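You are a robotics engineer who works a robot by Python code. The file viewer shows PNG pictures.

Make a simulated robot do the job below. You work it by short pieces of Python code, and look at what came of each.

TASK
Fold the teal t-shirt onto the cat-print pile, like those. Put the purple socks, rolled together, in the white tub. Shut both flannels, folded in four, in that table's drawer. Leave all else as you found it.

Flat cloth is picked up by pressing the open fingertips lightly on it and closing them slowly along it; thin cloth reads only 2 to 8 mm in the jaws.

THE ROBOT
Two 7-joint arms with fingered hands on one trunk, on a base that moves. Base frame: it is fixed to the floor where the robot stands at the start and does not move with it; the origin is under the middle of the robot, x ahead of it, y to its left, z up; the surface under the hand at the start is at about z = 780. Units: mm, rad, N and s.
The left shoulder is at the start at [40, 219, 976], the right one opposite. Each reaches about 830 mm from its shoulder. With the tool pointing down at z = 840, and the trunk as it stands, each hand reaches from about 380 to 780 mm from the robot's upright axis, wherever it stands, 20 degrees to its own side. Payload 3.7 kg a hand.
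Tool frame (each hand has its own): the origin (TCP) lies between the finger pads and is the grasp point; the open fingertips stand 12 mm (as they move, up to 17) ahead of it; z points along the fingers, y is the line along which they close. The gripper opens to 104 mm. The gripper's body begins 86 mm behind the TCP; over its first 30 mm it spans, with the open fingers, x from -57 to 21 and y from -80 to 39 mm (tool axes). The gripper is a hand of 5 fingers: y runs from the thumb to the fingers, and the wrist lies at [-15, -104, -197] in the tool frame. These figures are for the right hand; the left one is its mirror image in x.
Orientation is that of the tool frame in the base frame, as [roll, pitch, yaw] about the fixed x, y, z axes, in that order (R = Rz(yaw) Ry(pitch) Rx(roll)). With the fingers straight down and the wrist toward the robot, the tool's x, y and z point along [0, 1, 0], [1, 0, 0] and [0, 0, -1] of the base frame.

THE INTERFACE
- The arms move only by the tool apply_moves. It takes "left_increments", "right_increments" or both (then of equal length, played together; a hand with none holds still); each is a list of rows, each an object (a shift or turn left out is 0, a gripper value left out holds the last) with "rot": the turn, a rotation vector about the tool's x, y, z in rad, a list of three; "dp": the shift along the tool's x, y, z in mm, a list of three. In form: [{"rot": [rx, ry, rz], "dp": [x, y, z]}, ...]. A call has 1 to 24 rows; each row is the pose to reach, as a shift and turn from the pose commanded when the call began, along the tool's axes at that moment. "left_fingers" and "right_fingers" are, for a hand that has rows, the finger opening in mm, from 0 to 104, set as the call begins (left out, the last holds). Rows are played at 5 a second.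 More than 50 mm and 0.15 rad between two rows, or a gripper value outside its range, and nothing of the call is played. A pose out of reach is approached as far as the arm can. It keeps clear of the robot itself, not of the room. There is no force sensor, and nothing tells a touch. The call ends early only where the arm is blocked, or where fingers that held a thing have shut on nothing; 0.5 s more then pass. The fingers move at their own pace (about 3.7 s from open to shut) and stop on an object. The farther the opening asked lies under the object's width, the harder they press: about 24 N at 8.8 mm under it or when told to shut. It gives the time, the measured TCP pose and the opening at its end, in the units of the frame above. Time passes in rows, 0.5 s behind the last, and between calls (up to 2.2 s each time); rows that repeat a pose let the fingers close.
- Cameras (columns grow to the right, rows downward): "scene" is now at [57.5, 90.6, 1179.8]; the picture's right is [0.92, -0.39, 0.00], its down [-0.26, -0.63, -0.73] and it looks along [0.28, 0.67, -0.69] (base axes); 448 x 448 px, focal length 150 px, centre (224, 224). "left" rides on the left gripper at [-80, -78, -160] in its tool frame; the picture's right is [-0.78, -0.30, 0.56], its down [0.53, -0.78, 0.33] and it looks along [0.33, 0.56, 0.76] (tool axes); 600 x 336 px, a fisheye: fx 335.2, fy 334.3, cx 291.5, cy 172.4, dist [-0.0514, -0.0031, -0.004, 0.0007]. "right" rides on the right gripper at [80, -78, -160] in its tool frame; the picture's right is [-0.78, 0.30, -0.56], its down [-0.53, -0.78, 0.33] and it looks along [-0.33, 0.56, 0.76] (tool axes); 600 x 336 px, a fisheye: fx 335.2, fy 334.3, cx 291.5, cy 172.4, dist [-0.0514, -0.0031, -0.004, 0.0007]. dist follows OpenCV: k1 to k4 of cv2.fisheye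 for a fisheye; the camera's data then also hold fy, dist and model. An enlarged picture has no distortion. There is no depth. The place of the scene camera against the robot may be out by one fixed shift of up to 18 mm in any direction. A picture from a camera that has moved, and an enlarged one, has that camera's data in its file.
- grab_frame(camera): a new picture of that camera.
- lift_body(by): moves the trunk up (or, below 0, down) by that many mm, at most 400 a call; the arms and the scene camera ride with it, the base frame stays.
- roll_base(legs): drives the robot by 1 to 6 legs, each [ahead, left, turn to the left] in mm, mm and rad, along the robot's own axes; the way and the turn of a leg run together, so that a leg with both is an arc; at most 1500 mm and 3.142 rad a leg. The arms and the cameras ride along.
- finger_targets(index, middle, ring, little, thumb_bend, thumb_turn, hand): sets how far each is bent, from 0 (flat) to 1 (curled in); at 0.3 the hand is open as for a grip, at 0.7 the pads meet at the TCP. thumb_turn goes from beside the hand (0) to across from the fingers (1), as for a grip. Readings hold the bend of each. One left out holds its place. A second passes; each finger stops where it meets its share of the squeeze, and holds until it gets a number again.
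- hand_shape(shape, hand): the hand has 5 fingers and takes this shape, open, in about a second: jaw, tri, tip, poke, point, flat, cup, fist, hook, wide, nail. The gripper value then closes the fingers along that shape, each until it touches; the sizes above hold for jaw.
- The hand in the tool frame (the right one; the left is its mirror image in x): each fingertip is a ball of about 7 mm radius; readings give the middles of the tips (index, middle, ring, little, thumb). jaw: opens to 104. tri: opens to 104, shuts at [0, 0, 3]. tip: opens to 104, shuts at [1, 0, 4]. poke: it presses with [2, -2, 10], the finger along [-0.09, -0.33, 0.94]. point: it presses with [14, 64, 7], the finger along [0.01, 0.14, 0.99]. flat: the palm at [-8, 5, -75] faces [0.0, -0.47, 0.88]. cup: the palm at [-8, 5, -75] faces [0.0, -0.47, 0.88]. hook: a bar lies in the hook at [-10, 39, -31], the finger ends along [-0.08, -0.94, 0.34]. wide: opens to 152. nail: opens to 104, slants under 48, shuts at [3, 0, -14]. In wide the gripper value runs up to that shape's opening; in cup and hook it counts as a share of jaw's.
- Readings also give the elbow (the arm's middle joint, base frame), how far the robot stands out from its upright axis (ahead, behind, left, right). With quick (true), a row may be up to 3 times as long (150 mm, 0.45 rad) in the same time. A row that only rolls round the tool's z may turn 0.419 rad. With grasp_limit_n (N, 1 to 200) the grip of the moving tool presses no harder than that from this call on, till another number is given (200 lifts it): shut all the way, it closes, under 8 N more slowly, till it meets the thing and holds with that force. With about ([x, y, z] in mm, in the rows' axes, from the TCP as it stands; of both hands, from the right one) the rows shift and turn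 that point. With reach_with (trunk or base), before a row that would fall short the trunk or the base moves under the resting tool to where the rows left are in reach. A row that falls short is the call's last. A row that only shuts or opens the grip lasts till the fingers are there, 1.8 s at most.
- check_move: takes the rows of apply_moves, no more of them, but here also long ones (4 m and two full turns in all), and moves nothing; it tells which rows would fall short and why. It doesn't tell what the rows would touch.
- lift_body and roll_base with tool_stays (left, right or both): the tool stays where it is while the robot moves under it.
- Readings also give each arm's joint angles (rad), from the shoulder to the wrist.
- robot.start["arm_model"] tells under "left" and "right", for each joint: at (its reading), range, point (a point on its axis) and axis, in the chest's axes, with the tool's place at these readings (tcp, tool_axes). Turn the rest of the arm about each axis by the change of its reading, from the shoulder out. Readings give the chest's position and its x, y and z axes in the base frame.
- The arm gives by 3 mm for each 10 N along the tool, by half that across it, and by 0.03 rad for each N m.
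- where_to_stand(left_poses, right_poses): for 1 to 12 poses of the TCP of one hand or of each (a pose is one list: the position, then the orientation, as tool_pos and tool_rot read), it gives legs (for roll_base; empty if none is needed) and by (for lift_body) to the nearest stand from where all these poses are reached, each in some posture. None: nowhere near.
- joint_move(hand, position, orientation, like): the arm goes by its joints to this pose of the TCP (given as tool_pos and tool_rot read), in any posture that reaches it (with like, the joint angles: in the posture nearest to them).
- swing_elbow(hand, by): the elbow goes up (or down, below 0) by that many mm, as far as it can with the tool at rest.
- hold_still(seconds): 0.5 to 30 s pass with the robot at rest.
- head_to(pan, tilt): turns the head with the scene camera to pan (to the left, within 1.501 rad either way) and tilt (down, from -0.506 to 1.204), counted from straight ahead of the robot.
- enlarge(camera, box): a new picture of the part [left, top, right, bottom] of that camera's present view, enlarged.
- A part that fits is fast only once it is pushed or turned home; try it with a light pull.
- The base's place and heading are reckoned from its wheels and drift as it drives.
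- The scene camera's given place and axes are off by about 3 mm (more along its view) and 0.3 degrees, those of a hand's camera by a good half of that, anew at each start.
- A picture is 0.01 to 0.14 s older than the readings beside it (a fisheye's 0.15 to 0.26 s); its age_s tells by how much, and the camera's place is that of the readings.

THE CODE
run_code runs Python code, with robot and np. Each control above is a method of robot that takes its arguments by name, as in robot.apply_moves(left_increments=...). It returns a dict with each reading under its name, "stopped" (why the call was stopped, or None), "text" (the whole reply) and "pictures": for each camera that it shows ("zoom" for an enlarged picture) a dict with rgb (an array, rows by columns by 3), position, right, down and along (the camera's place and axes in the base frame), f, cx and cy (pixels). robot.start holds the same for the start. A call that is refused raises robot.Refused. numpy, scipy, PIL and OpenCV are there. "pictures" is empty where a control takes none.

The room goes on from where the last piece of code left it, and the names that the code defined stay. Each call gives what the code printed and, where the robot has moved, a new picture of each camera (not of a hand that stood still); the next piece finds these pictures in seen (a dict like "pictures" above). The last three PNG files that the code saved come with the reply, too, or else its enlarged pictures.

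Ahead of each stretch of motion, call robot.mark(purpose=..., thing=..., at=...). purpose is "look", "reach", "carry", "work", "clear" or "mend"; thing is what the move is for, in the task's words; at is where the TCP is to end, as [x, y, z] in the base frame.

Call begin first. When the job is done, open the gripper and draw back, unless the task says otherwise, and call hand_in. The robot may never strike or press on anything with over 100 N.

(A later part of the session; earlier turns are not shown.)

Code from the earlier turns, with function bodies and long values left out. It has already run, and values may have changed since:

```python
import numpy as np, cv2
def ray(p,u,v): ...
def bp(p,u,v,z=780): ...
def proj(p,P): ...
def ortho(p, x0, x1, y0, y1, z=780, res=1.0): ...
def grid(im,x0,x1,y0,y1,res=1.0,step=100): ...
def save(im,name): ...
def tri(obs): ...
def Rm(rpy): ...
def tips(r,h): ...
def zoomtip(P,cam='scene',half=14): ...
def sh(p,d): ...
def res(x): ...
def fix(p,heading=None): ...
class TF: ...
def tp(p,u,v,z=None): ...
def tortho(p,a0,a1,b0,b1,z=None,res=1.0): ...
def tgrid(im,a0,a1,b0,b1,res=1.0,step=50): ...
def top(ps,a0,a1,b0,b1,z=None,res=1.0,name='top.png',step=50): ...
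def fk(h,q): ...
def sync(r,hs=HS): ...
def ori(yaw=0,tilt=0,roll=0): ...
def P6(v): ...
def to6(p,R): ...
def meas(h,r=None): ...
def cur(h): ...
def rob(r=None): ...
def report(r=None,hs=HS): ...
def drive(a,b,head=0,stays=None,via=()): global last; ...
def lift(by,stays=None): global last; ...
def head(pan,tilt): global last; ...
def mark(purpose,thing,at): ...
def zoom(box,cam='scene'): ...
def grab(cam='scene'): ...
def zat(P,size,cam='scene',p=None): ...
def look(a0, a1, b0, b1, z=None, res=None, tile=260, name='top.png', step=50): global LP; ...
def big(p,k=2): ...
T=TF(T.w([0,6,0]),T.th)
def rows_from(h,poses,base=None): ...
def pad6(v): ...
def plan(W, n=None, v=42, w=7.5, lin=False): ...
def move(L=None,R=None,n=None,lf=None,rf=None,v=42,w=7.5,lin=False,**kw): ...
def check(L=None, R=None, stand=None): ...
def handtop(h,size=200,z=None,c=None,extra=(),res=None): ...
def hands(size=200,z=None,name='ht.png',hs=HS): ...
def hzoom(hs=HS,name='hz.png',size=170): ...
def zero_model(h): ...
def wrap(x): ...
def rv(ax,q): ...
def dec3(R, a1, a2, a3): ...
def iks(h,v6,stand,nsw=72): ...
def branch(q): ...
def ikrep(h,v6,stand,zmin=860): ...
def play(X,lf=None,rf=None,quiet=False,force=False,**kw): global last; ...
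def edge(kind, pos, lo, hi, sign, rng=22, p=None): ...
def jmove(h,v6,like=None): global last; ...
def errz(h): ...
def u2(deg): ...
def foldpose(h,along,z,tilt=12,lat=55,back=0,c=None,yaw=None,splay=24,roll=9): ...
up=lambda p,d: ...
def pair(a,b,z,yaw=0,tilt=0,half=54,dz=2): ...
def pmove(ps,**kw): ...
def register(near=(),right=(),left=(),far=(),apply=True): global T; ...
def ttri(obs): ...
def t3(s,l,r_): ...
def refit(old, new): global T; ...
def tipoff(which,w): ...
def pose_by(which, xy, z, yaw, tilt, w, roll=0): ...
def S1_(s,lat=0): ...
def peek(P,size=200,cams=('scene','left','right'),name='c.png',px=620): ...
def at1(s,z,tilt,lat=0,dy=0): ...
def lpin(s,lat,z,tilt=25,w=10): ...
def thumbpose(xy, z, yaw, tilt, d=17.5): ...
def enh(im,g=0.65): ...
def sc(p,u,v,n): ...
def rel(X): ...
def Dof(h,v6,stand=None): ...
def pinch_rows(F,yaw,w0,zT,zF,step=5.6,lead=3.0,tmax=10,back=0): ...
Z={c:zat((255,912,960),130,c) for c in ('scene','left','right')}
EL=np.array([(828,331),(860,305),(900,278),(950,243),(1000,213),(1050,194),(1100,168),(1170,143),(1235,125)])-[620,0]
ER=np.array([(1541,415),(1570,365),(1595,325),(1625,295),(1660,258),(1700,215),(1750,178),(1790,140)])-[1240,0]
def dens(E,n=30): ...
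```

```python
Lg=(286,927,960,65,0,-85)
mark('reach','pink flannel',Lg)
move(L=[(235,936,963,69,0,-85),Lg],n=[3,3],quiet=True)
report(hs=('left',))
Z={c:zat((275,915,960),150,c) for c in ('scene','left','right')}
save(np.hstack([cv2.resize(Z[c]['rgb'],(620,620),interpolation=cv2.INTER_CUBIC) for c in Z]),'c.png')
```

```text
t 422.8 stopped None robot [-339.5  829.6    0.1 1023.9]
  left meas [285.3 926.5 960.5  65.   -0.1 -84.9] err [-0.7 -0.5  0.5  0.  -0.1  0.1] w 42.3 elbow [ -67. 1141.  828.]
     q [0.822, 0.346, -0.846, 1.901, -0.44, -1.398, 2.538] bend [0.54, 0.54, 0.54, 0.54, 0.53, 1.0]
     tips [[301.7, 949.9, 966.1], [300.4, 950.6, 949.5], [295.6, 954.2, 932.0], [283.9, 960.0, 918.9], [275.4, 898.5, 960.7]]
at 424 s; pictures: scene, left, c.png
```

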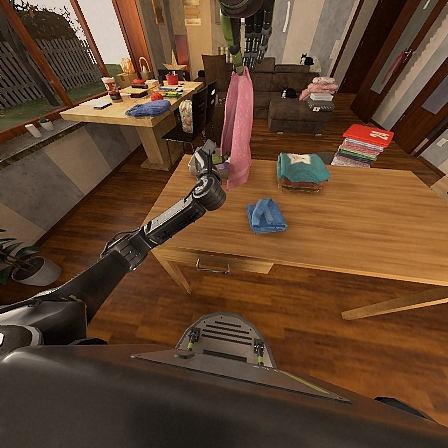

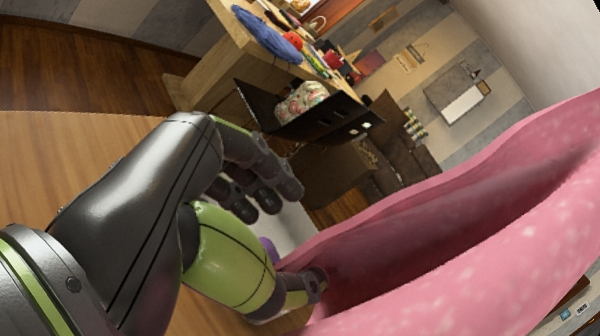

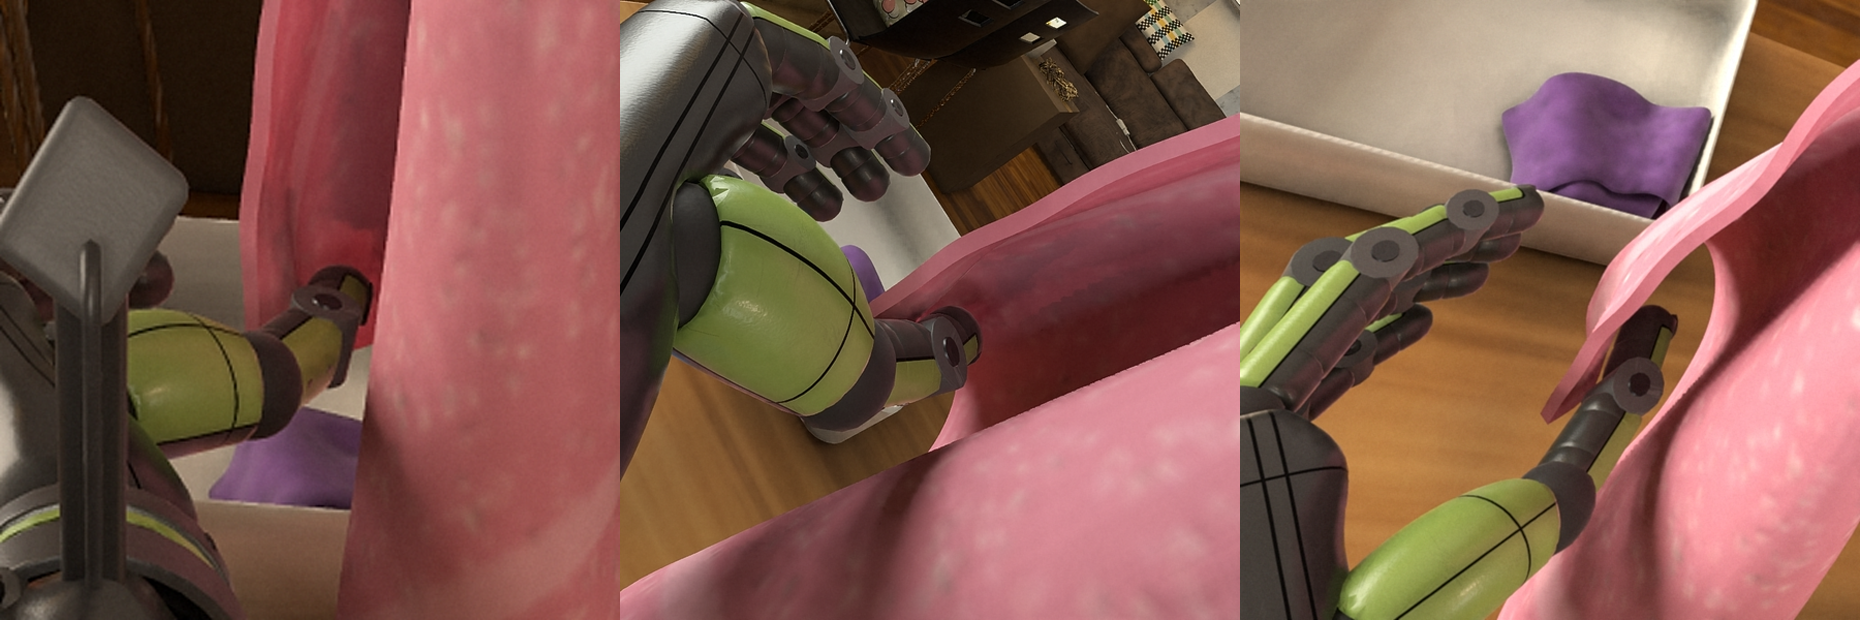

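```python
Lc=(285,913,958,65,0,-85)
mark('reach','pink flannel',Lc)
move(L=[Lc,Lc],n=[7,3],lf=0,lin=True,quiet=True,grasp_limit_n=20)
report(hs=('left',))
Z={c:zat((280,913,958),130,c) for c in ('scene','left','right')}
save(np.hstack([cv2.resize(Z[c]['rgb'],(620,620),interpolation=cv2.INTER_CUBIC) for c in Z]),'c.png')
```

```text
t 427.0 stopped None robot [-339.5  829.6    0.1 1023.9]
  left meas [284.3 912.3 958.7  65.   -0.1 -84.9] err [-0.7 -0.7  0.7  0.  -0.1  0.1] w 0.0 elbow [ -65. 1128.  825.]
     q [0.824, 0.305, -0.862, 1.881, -0.468, -1.412, 2.538] bend [0.7, 0.71, 0.72, 0.72, 0.7, 1.0]
     tips [[289.2, 912.6, 963.2], [288.1, 913.1, 948.9], [281.6, 913.2, 930.9], [270.4, 920.9, 917.3], [282.3, 899.9, 958.2]]
at 428 s; pictures: scene, left, c.png
```

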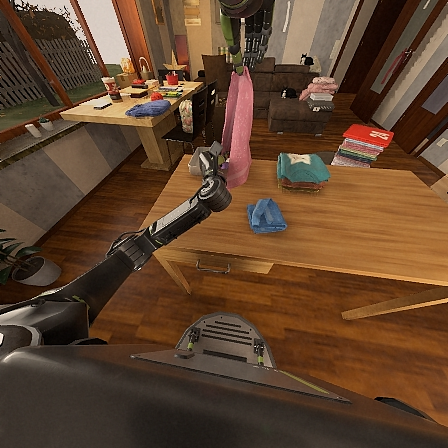

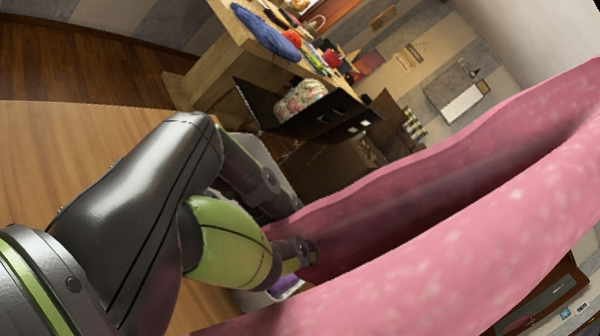

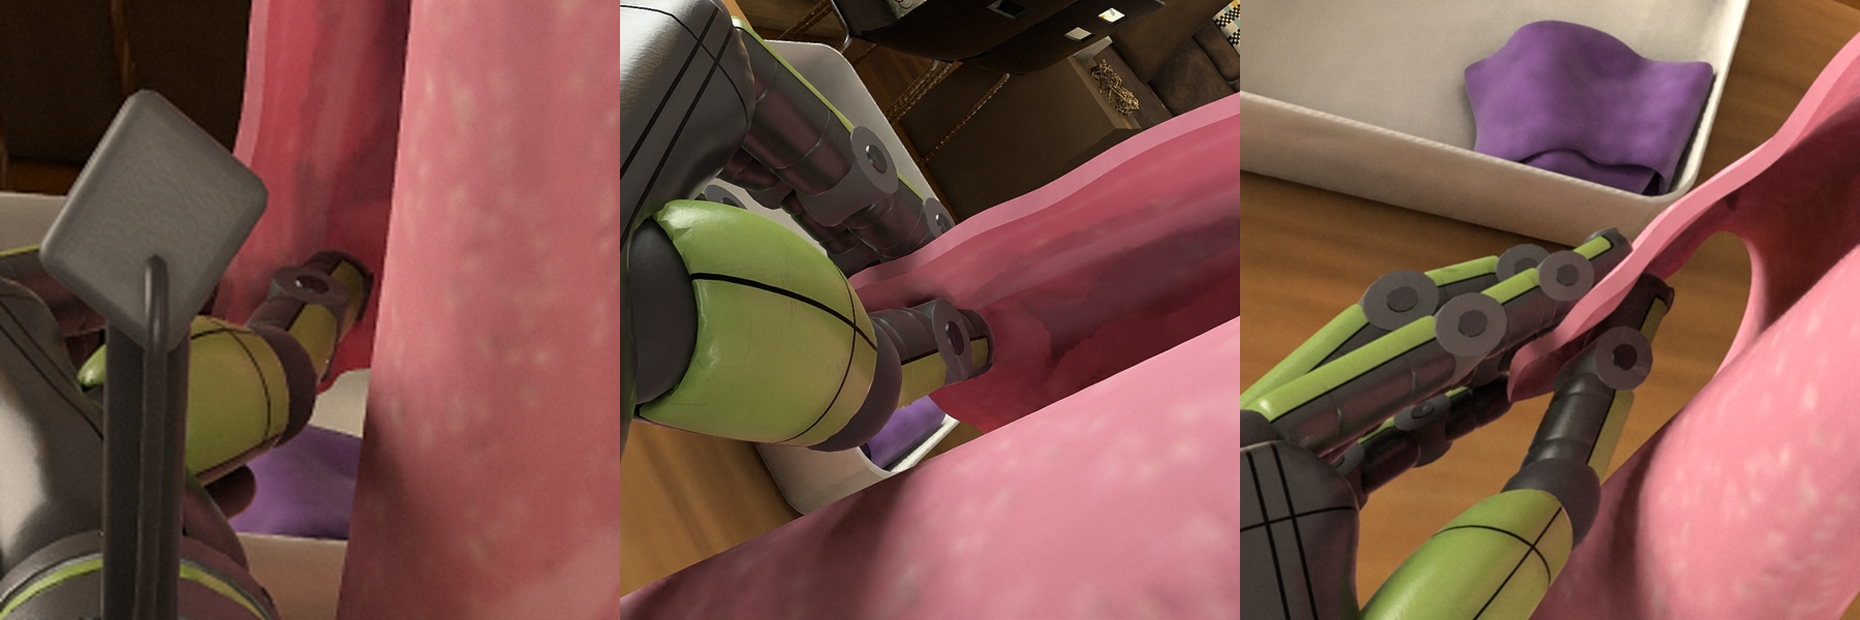

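```python
SL=[(255,975,1000,48,3,-62),(195,1045,1040,25,6,-35),(135,1080,1052,7,9,-14),(112,1084,1050,0,10,-6)]
SR=[(215,868,1165,-3,26,8),(165,872,1135,3,20,20),(125,880,1078,7,16,28),(112,882,1050,8,15,30)]
for l,r in zip(SL,SR): print(round(np.linalg.norm(np.subtract(l[:3],r[:3]))),Dof('left',l),Dof('right',r))
check(L=SL,R=SR)
for p in [SR[-1],(250,882,897,8,15,30),(176,882,872,22,16,18),(140,882,814,36,16,5)]: ikrep('right',p,rob())
for p in [SL[-1],(250,1084,897,0,10,-6),(176,1084,872,0,14,-6),(140,1084,814,0,16,-4)]: ikrep('left',p,rob())
```

```text
201 353 484
200 374 430
202 364 376
202 348 355
every row is in reach
left fingertips at the last pose, as now bent (base frame): [[239.0, 873.0, 1048.0], [234.0, 887.0, 1046.0], [225.0, 902.0, 1048.0], [219.0, 918.0, 1058.0], [224.0, 872.0, 1044.0]]
right fingertips at the last pose, as now bent (base frame): [[301.0, 691.0, 1051.0], [319.0, 685.0, 1042.0], [322.0, 668.0, 1037.0], [332.0, 653.0, 1041.0], [304.0, 684.0, 1046.0]]
right [112, 882, 1050, 8, 15, 30] D=355  | N+ m=0.89 q=[2.1, 0.5, -1.6, 2.0, -2.0, 1.0, -1.4] | N- m=0.92 q=[2.0, 0.5, -1.5, 2.0, 1.2, -1.1, 1.7]
right [250, 882, 897, 8, 15, 30] D=446  | N+ m=0.59 q=[1.7, 0.4, -1.8, 1.6, -2.3, 0.6, -1.5] | N- m=0.85 q=[1.6, 0.5, -1.6, 1.6, 0.9, -0.7, 1.5]
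right [176, 882, 872, 22, 16, 18] D=392  | N+ m=0.54 q=[1.7, 0.5, -1.7, 1.9, -2.3, 0.8, -1.7] | N- m=0.91 q=[1.6, 0.5, -1.6, 1.9, 0.8, -0.9, 1.4]
right [140, 882, 814, 36, 16, 5] D=372  | N+ m=0.39 q=[1.5, 0.5, -1.6, 2.0, -2.5, 0.9, -2.0] | N- m=0.90 q=[1.4, 0.5, -1.5, 2.0, 0.7, -1.0, 1.1]
left [112, 1084, 1050, 0, 10, -6] D=347  | N+ m=0.64 q=[2.3, 1.2, -1.7, 2.1, -1.6, 1.3, -2.2] | N- m=0.64 q=[2.3, 1.2, -1.7, 2.1, 1.5, -1.3, 1.0] | F+ m=0.55 q=[-0.5, 2.0, 1.0, 2.1, -1.6, 1.2, -2.2] | F- m=0.55 q=[-0.5, 2.0, 1.0, 2.1, 1.6, -1.2, 1.0]
left [250, 1084, 897, 0, 10, -6] D=422  | N+ m=0.81 q=[1.8, 1.0, -1.7, 1.7, -2.0, 0.9, -2.2] | N- m=1.00 q=[1.7, 1.0, -1.6, 1.7, 1.1, -1.0, 0.9] | F+ m=0.27 q=[-0.9, 2.3, 0.7, 1.7, -1.9, 0.6, -2.0] | F- m=0.27 q=[-0.9, 2.3, 0.7, 1.7, 1.3, -0.6, 1.1]
left [176, 1084, 872, 0, 14, -6] D=335  | N+ m=0.60 q=[1.8, 1.2, -1.8, 2.1, -2.3, 1.0, -2.0] | N- m=0.99 q=[1.6, 1.2, -1.5, 2.1, 0.9, -1.0, 1.1] | F+ m=0.41 q=[-0.7, 2.2, 0.5, 2.1, -2.3, 0.7, -1.6] | F- m=0.41 q=[-0.7, 2.2, 0.5, 2.1, 0.8, -0.7, 1.5]
left [140, 1084, 814, 0, 16, -4] D=297  | N+ m=0.30 q=[0.7, 1.2, -0.7, 2.3, -2.6, 1.2, -2.1] | N- m=0.99 q=[1.2, 1.3, -1.4, 2.3, 0.6, -1.0, 1.3] | F+ m=0.17 q=[-0.9, 2.0, 0.6, 2.3, -2.7, 0.8, -1.4] | F- m=0.37 q=[-0.8, 2.2, 0.4, 2.3, 0.4, -0.7, 1.9]
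at 428 s; pictures: scene
```

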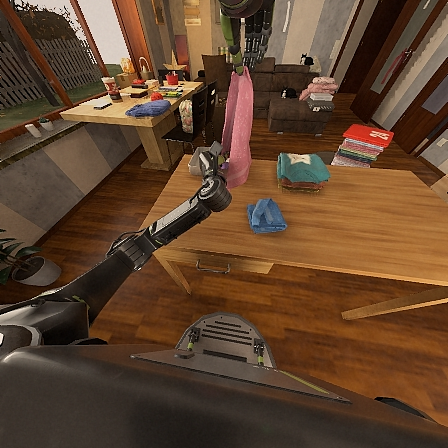

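```python
mark('work','pink flannel',SL[-1])
move(L=SL,R=SR,n=[5,5,4,3])
peek((130,983,950),420,cams=('scene','left','right'))
```

```text
t 431.8 stopped None robot [-339.5  829.6    0.1 1024.1]
  left meas [ 111.8 1083.6 1050.5   -0.1   10.2   -5.8] err [-0.2 -0.4  0.5 -0.1  0.2  0.2] w 0.0 elbow [-119. 1309. 1022.]
     q [1.468, 1.009, -0.654, 2.075, 1.264, -1.775, 0.873] bend [0.69, 0.71, 0.72, 0.72, 0.7, 1.0]
     tips [[116.5, 1078.1, 1048.0], [115.0, 1092.6, 1046.0], [112.0, 1111.4, 1048.0], [112.5, 1127.3, 1058.8], [101.9, 1082.6, 1044.2]]
  right meas [ 111.1  880.7 1050.2    7.9   15.    30.1] err [-0.9 -1.3  0.2 -0.1  0.   0.1] w 0.0 elbow [ -82.  464. 1204.]
     q [2.276, 0.536, -1.794, 2.044, 1.229, -0.838, 1.813] bend [0.72, 0.69, 0.72, 0.72, 0.72, 1.0]
     tips [[107.5, 886.1, 1050.2], [120.2, 874.1, 1041.6], [118.0, 857.2, 1036.8], [121.8, 839.5, 1039.7], [107.7, 878.2, 1045.4]]
at 433 s; pictures: scene, right, left, c.png
```

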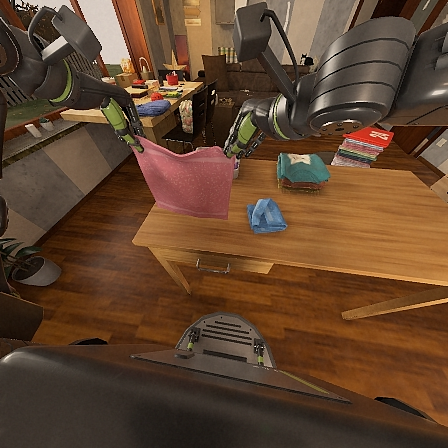

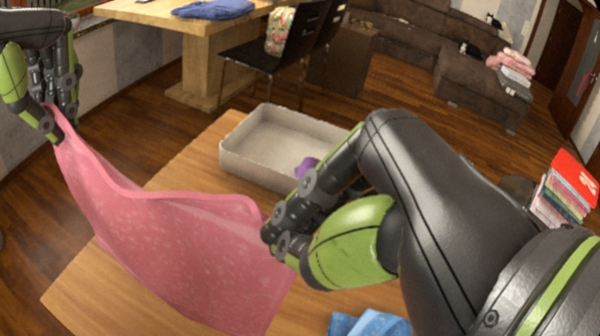

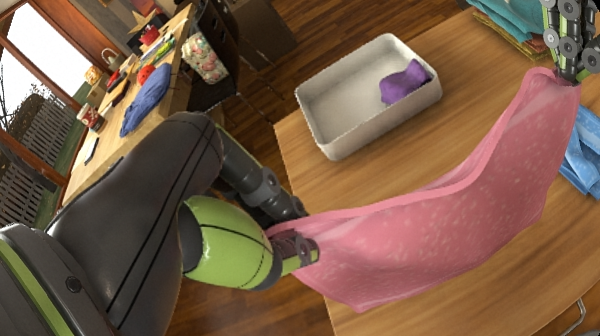

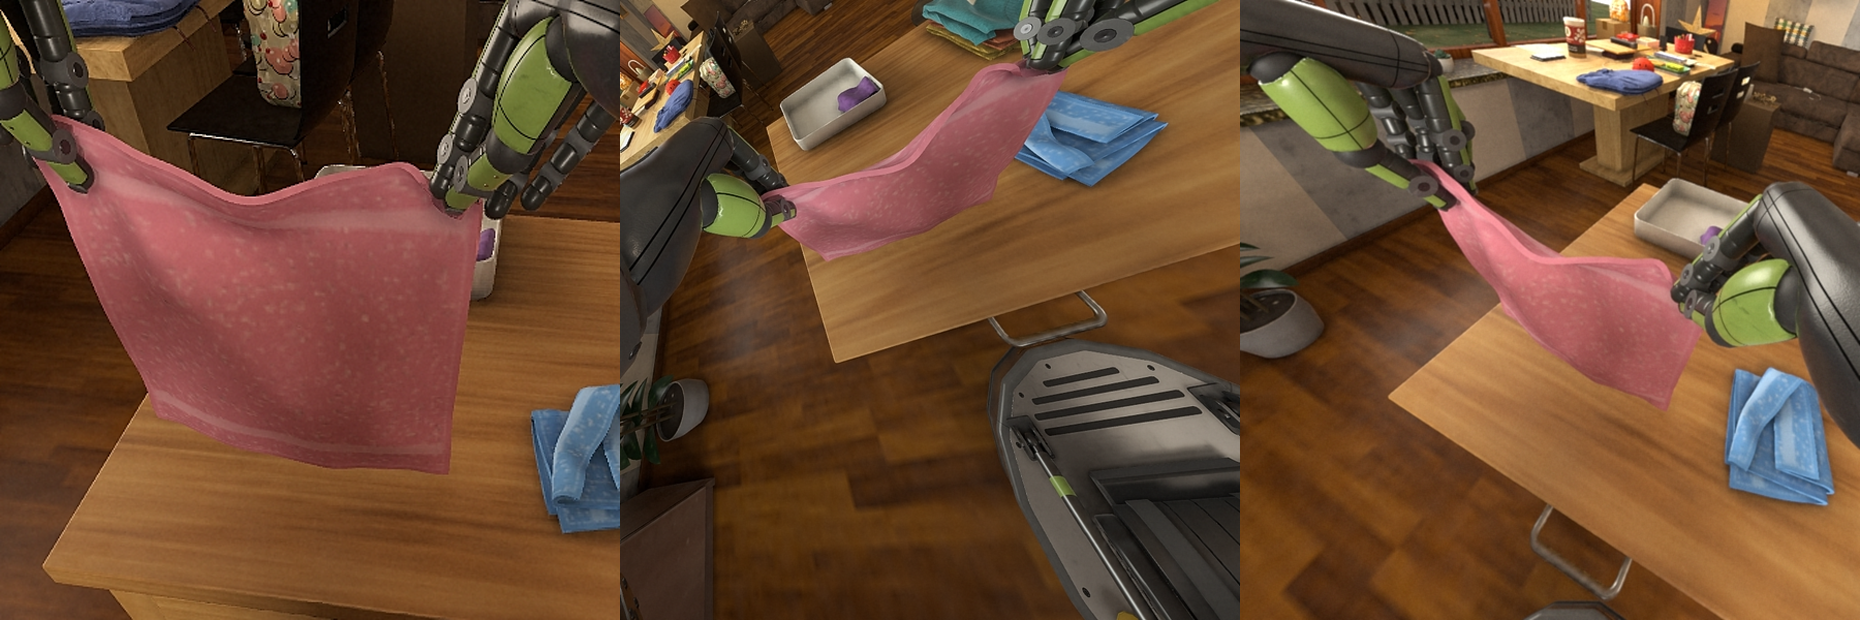

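```python
Z={c:zat((120,983,930),360,c) for c in ('scene','left','right')}
save(np.hstack([cv2.resize(Z[c]['rgb'],(620,620),interpolation=cv2.INTER_CUBIC) for c in Z]),'c.png')
peek((112,890,1045),110,cams=('scene','left','right'),name='d.png')
```

```text
at 434 s; pictures: c.png, d.png
```

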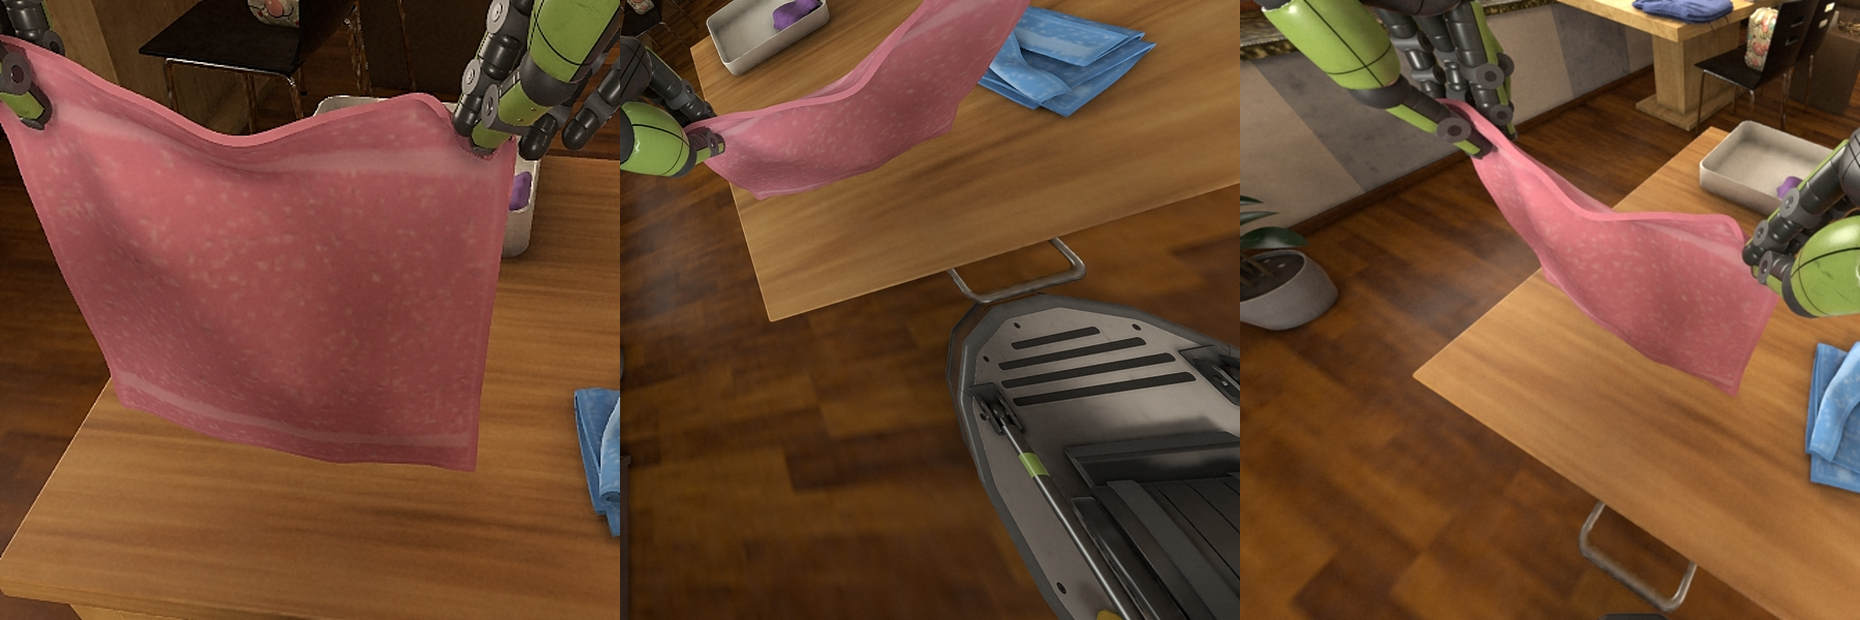

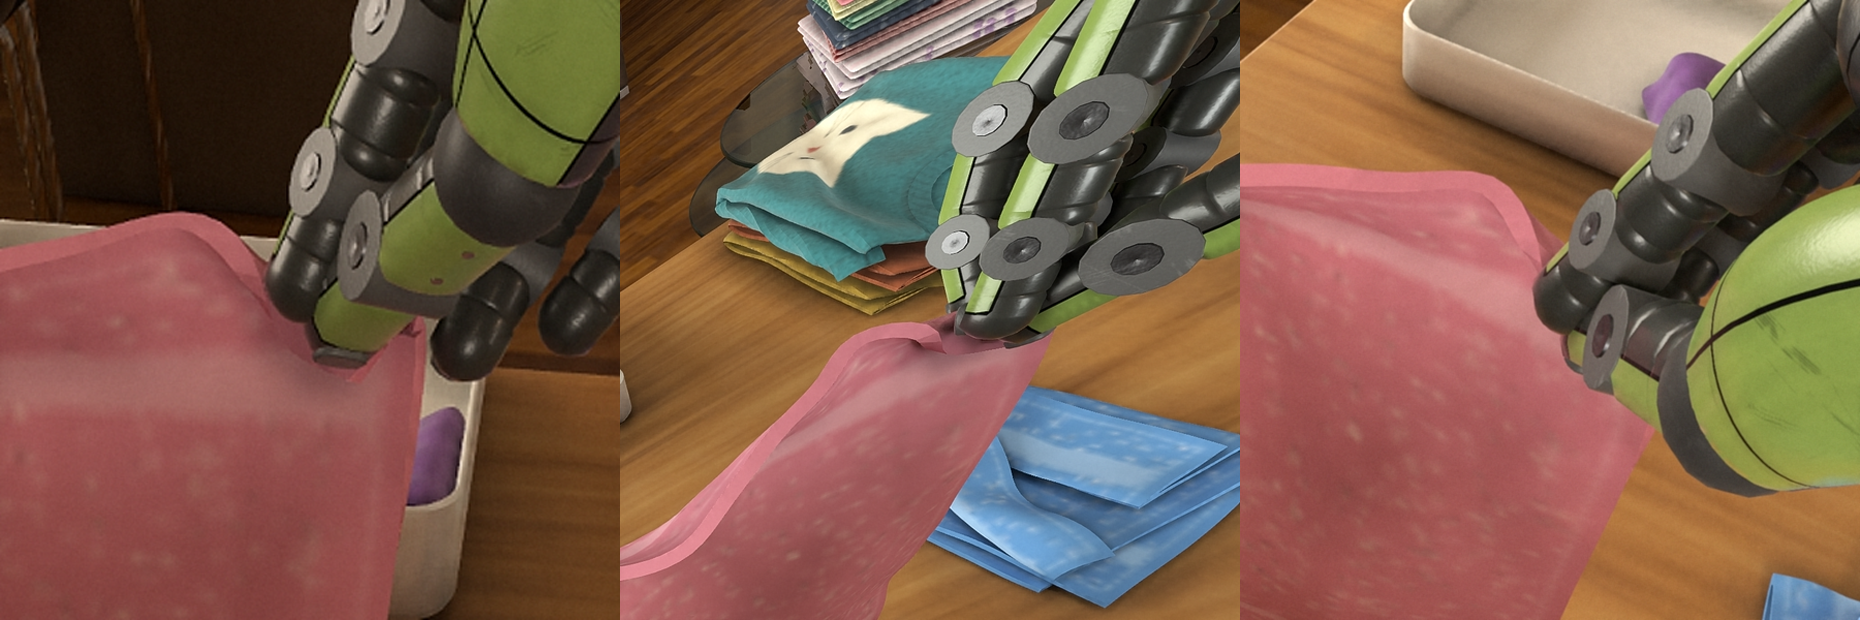

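```python
print('BR',ttri([sc(Z['scene'],475,470,620),sc(Z['right'],1736-1240,396,620),sc(Z['left'],951-620,130,620)]))
print('BL',ttri([sc(Z['scene'],122,404,620),sc(Z['left'],757-620,199,620),sc(Z['right'],1545-1240,280,620)]))
print('Tmid',ttri([sc(Z['scene'],250,137,620),sc(Z['left'],868-620,80,620),sc(Z['right'],1585-1240,212,620)]))
print('TR',ttri([sc(Z['scene'],515,140,620),sc(Z['left'],1030-620,0,620)]))
peek((112,1084,1050),110,cams=('scene','left','right'),name='d.png')
```

```text
BR (array([111. , 878.8, 815.1]), array([4.2, 3.7, 1.2]))
BL (array([ 118.3, 1130.3,  831.4]), array([1.9, 2.4, 2.4]))
Tmid (array([  83.6,  979. , 1053.8]), array([3.3, 3.6, 1.8]))
TR (array([ 100.3,  874.3, 1040.7]), array([9.1, 9.1]))
at 434 s; pictures: d.png
```

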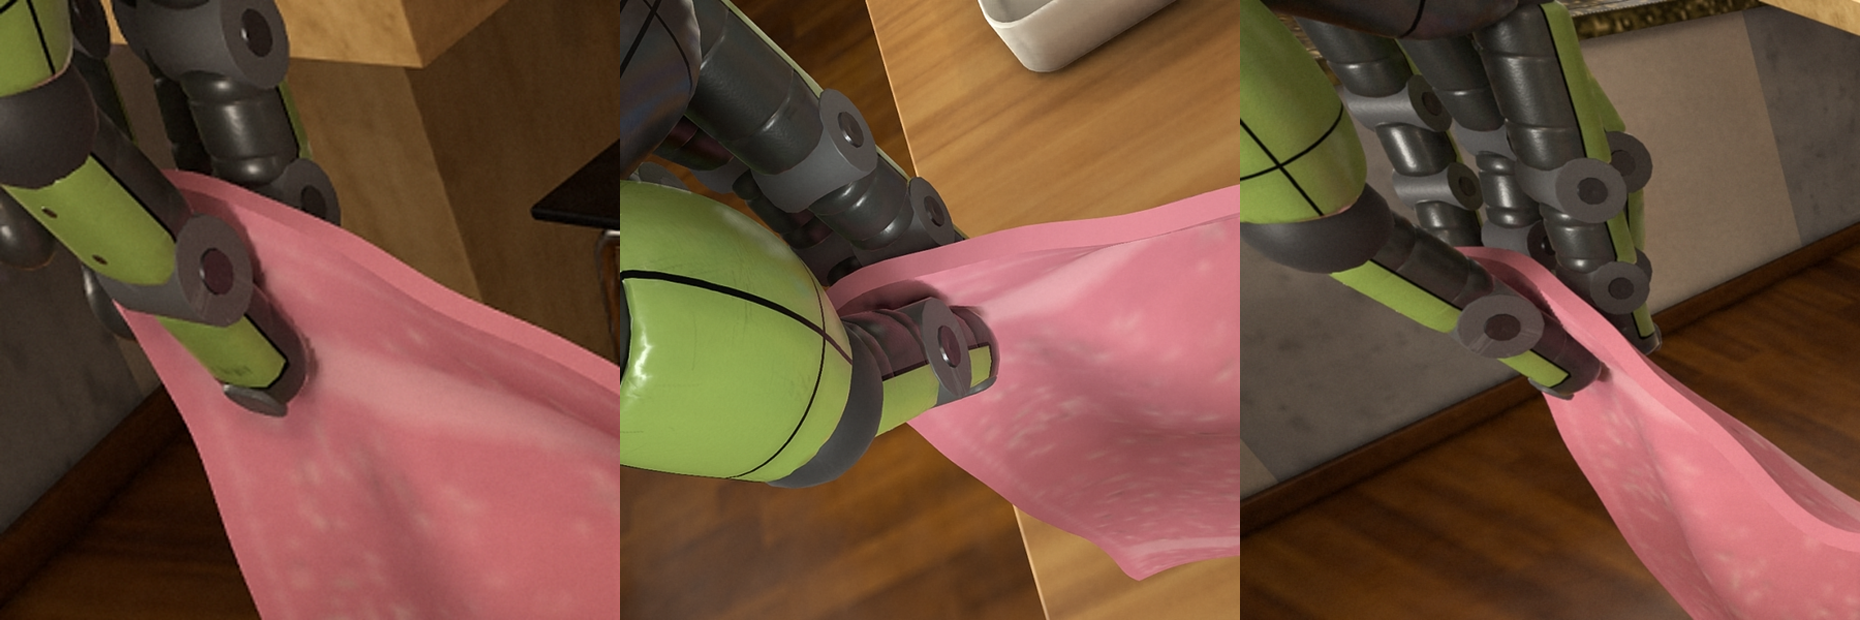

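```python
LL=[(120,1096,1004,0,10,-6),(165,1098,970,0,10,-6),(215,1098,920,0,10,-6),(250,1098,877,0,10,-6)]
RR=[(120,881,1020,8,15,30),(165,881,986,8,15,30),(215,881,936,8,15,28),(250,881,893,8,15,26)]
mark('work','pink flannel',LL[-1])
move(L=LL,R=RR,n=[3,3,3,3],quiet=True)
report()
look(40,340,820,1186)
peek((200,990,820),380,cams=('scene','left','right'))
```

```text
t 436.4 stopped None robot [-339.5  829.6    0.1 1023.9]
  left meas [ 249.4 1097.   876.3   -0.1   10.1   -6.1] err [-0.6 -1.  -0.7 -0.1  0.1 -0.1] w 0.0 elbow [-111. 1291.  941.]
     q [1.086, 0.915, -0.808, 1.765, 0.902, -1.26, 0.693] bend [0.69, 0.71, 0.72, 0.72, 0.7, 1.0]
     tips [[254.1, 1091.5, 873.8], [252.6, 1106.0, 871.8], [249.7, 1124.8, 873.6], [250.1, 1140.8, 884.4], [239.5, 1096.0, 870.1]]
  right meas [250.1 880.4 893.8   8.2  15.   25.9] err [ 0.1 -0.6  0.8  0.2  0.  -0.1] w 0.0 elbow [ -12.  509. 1113.]
     q [1.894, 0.377, -1.979, 1.646, 0.871, -0.599, 1.77] bend [0.72, 0.68, 0.72, 0.72, 0.72, 1.0]
     tips [[246.6, 885.8, 893.4], [260.2, 873.3, 885.5], [256.8, 855.9, 882.2], [260.3, 838.4, 886.3], [246.7, 877.6, 889.1]]
at 436 s; pictures: scene, right, left, top.png, c.png
```

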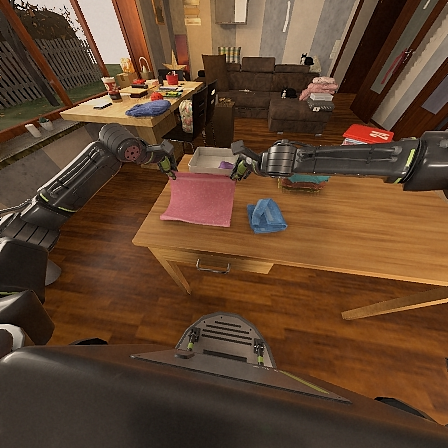

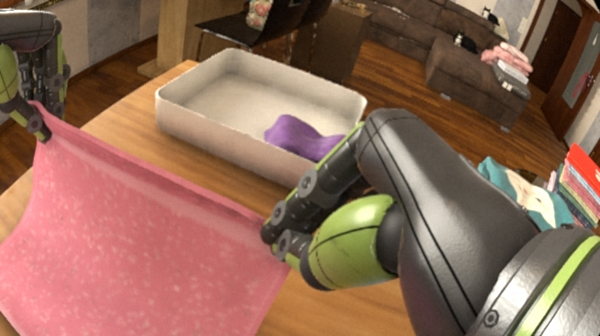

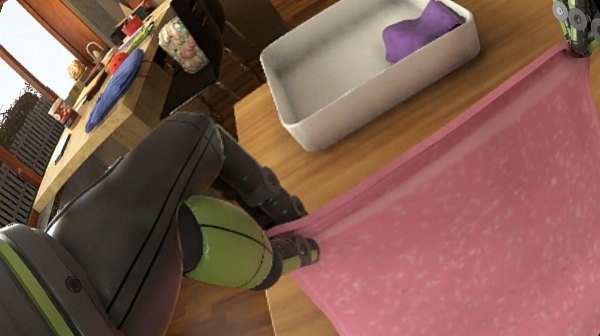

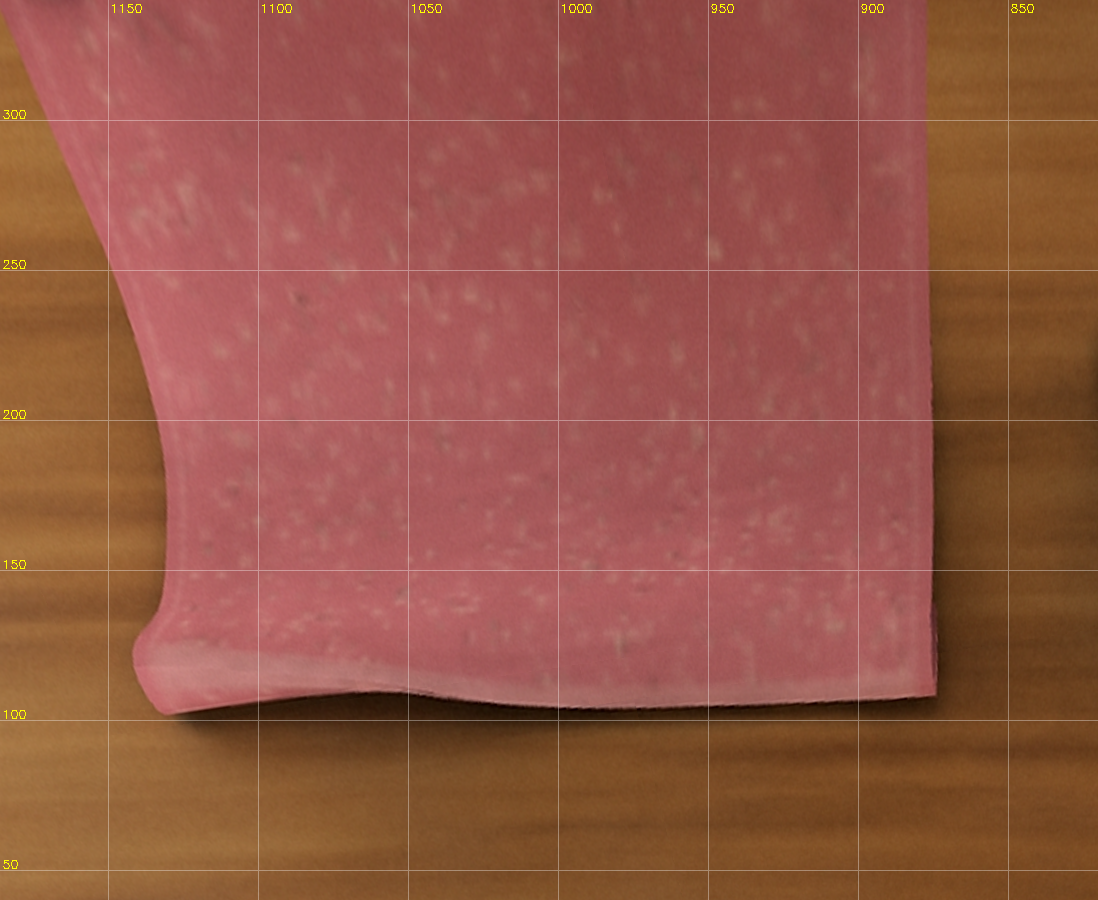

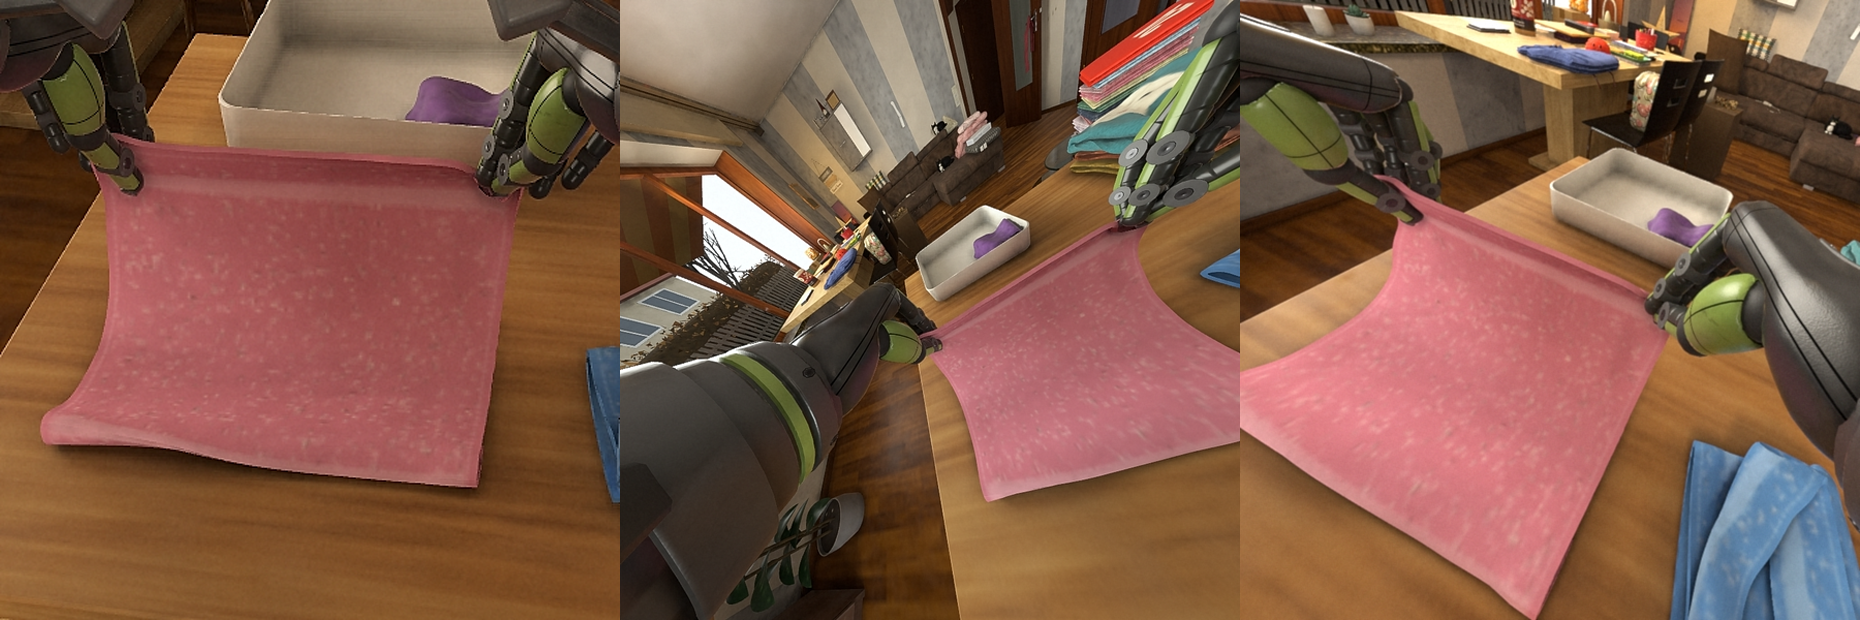

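```python
LL=[(195,1098,950,0,10,-6),(135,1098,1005,0,10,-6),(95,1098,1020,0,10,-6)]
RR=[(195,881,964,8,15,28),(135,881,1017,8,15,30),(95,881,1030,8,15,30)]
mark('mend','pink flannel',LL[-1])
move(L=LL,R=RR,n=[3,3,3],quiet=True)
peek((110,990,830),340,cams=('scene','left','right'))
```

```text
at 440 s; pictures: scene, right, left, c.png
```

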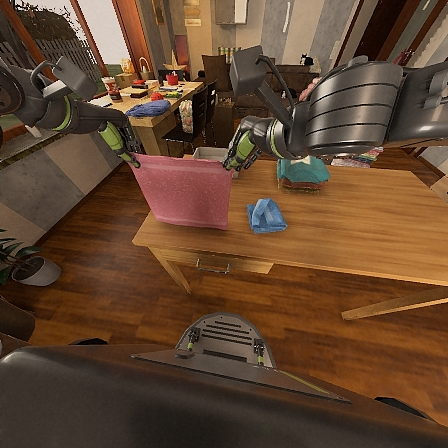

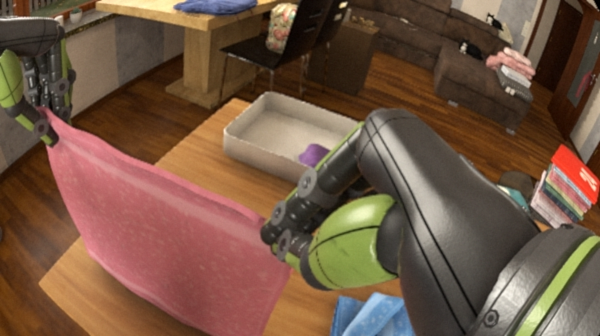

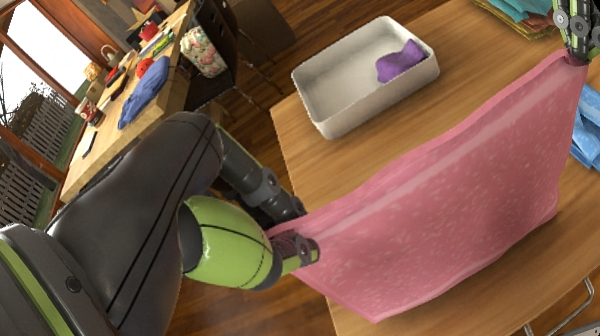

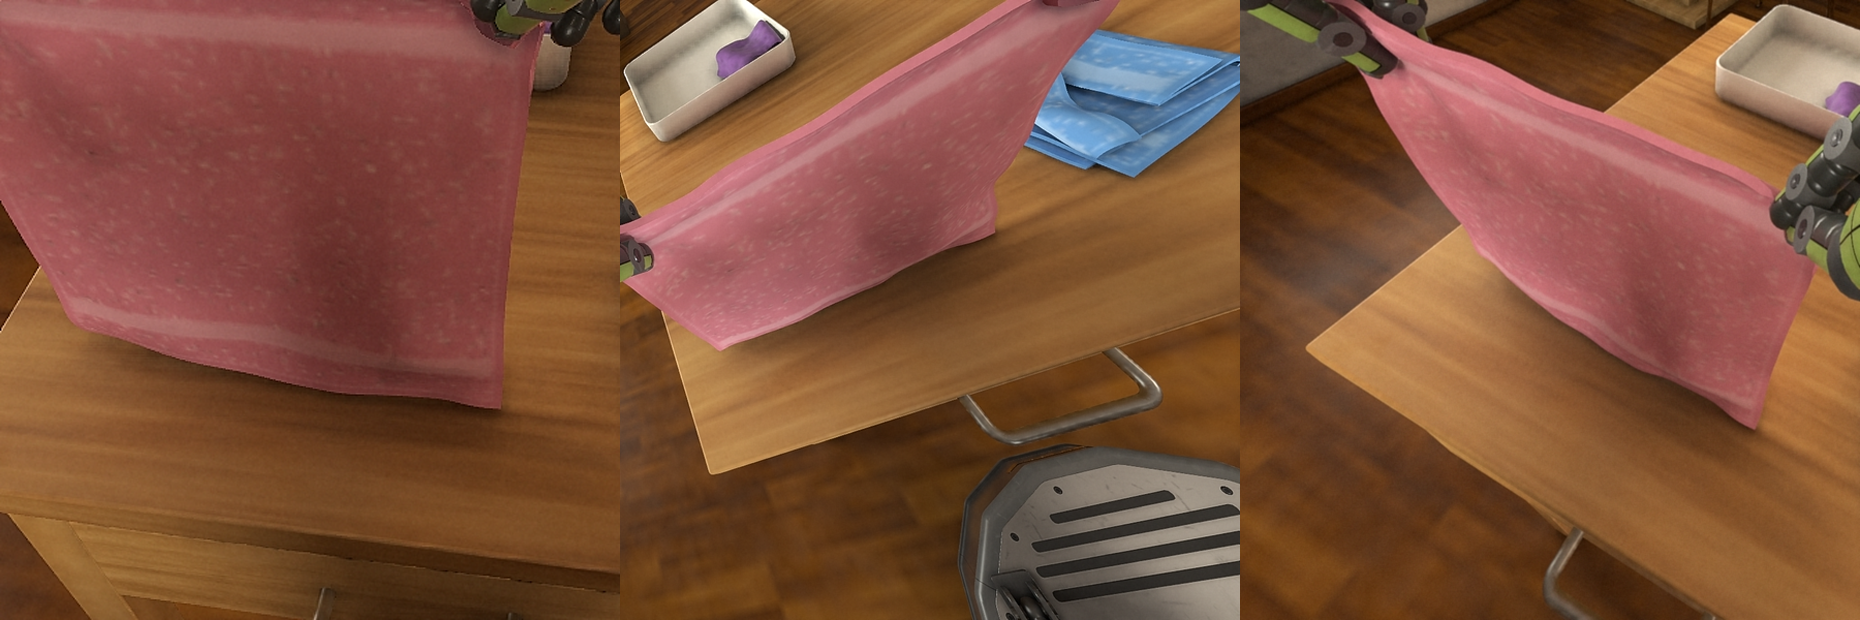

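```python
Z={c:zat((100,990,810),320,c) for c in ('scene','left','right')}
save(np.hstack([cv2.resize(Z[c]['rgb'],(620,620),interpolation=cv2.INTER_CUBIC) for c in Z]),'c.png')
```

```text
at 441 s; pictures: c.png
```

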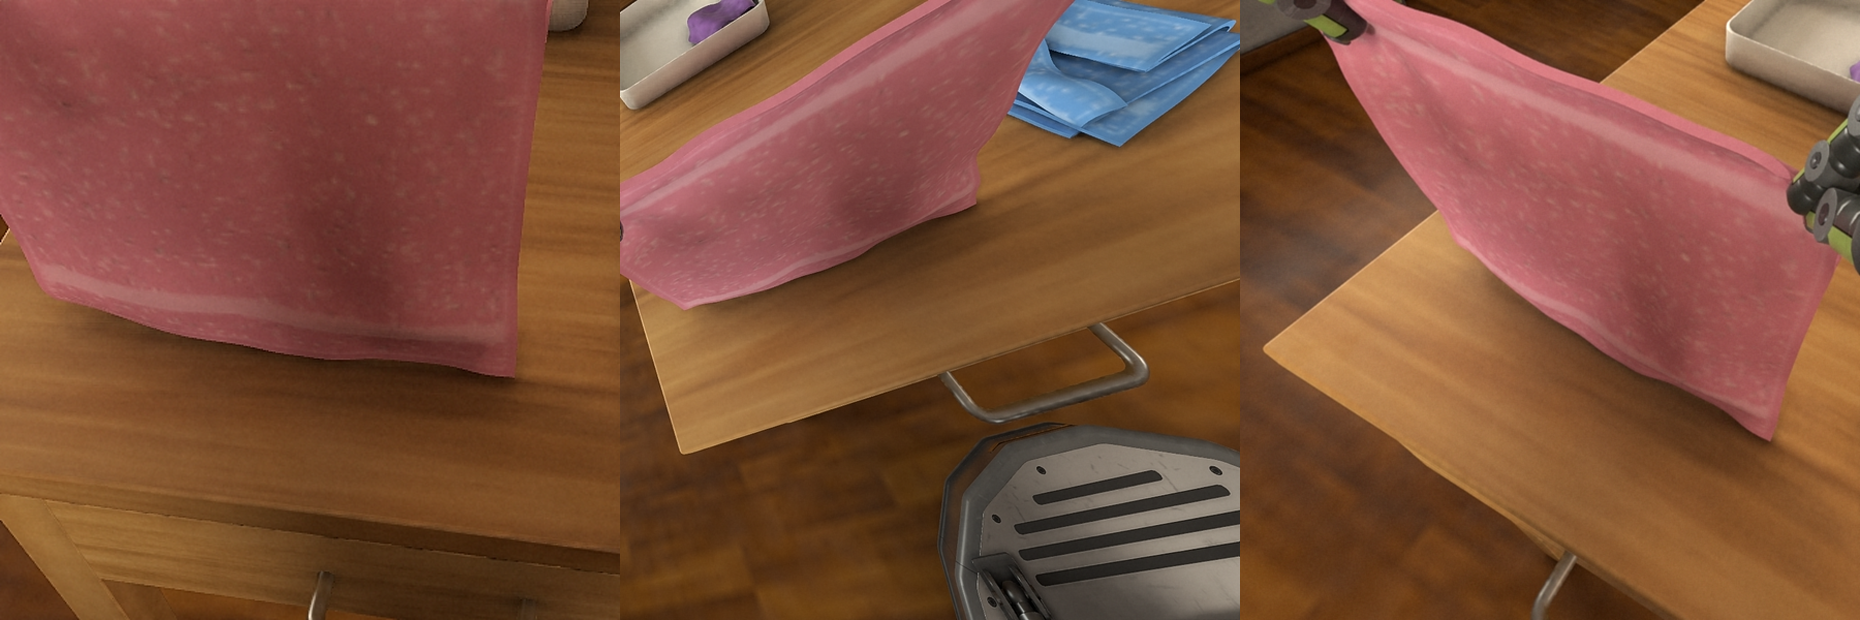

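```python
print('BR',ttri([sc(Z['scene'],515,376,620),sc(Z['right'],1770-1240,440,620),sc(Z['left'],975-620,204,620)]))
print('BL',ttri([sc(Z['scene'],48,296,620),sc(Z['left'],686-620,309,620),sc(Z['right'],1457-1240,244,620)]))
ES=np.array([(48,296),(100,310),(170,334),(250,349),(330,360),(420,361),(470,371),(515,376)])
ELf=np.array([(686,309),(740,296),(790,280),(850,258),(900,234),(935,217),(975,204)])-[620,0]
for e in ES[1:-1]:
    best=min((ttri([sc(Z['left'],*l,620),sc(Z['scene'],*e,620)]) for l in dens(ELf,10)),key=lambda x:x[1].sum())
    print(e,best)
```

```text
BR (array([ 85.4, 876.1, 794.5]), array([3.4, 3.5, 1. ]))
BL (array([  90.9, 1126.4,  809.5]), array([2. , 2.2, 0.6]))
[100 310] (array([  93.3, 1105.4,  796.3]), array([0.8, 0.8]))
[170 334] (array([  89.1, 1065.8,  789.1]), array([0.2, 0.2]))
[250 349] (array([  87.2, 1022.2,  786.3]), array([0.5, 0.5]))
[330 360] (array([ 83. , 975.8, 792.1]), array([0.5, 0.5]))
[420 361] (array([ 84.2, 928.2, 798.9]), array([0.2, 0.2]))
[470 371] (array([ 87.5, 902.9, 791.1]), array([0.3, 0.3]))
at 441 s; pictures: none, as the robot has not moved
```

```python
P_=[(125,1016),(160,1005),(200,983),(240,946),(272,895)]
LL=[(a,1098,z-15,0,10,-6) for a,z in P_]
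RR=[(a,881,z,8,15,r) for (a,z),r in zip(P_,(30,30,30,28,26))]
mark('work','pink flannel',LL[-1])
move(L=LL,R=RR,n=[2,2,2,3,3],quiet=True)
look(60,360,820,1186)
peek((220,990,820),380,cams=('scene','left','right'))
```

```text
at 444 s; pictures: scene, right, left, top.png, c.png
```

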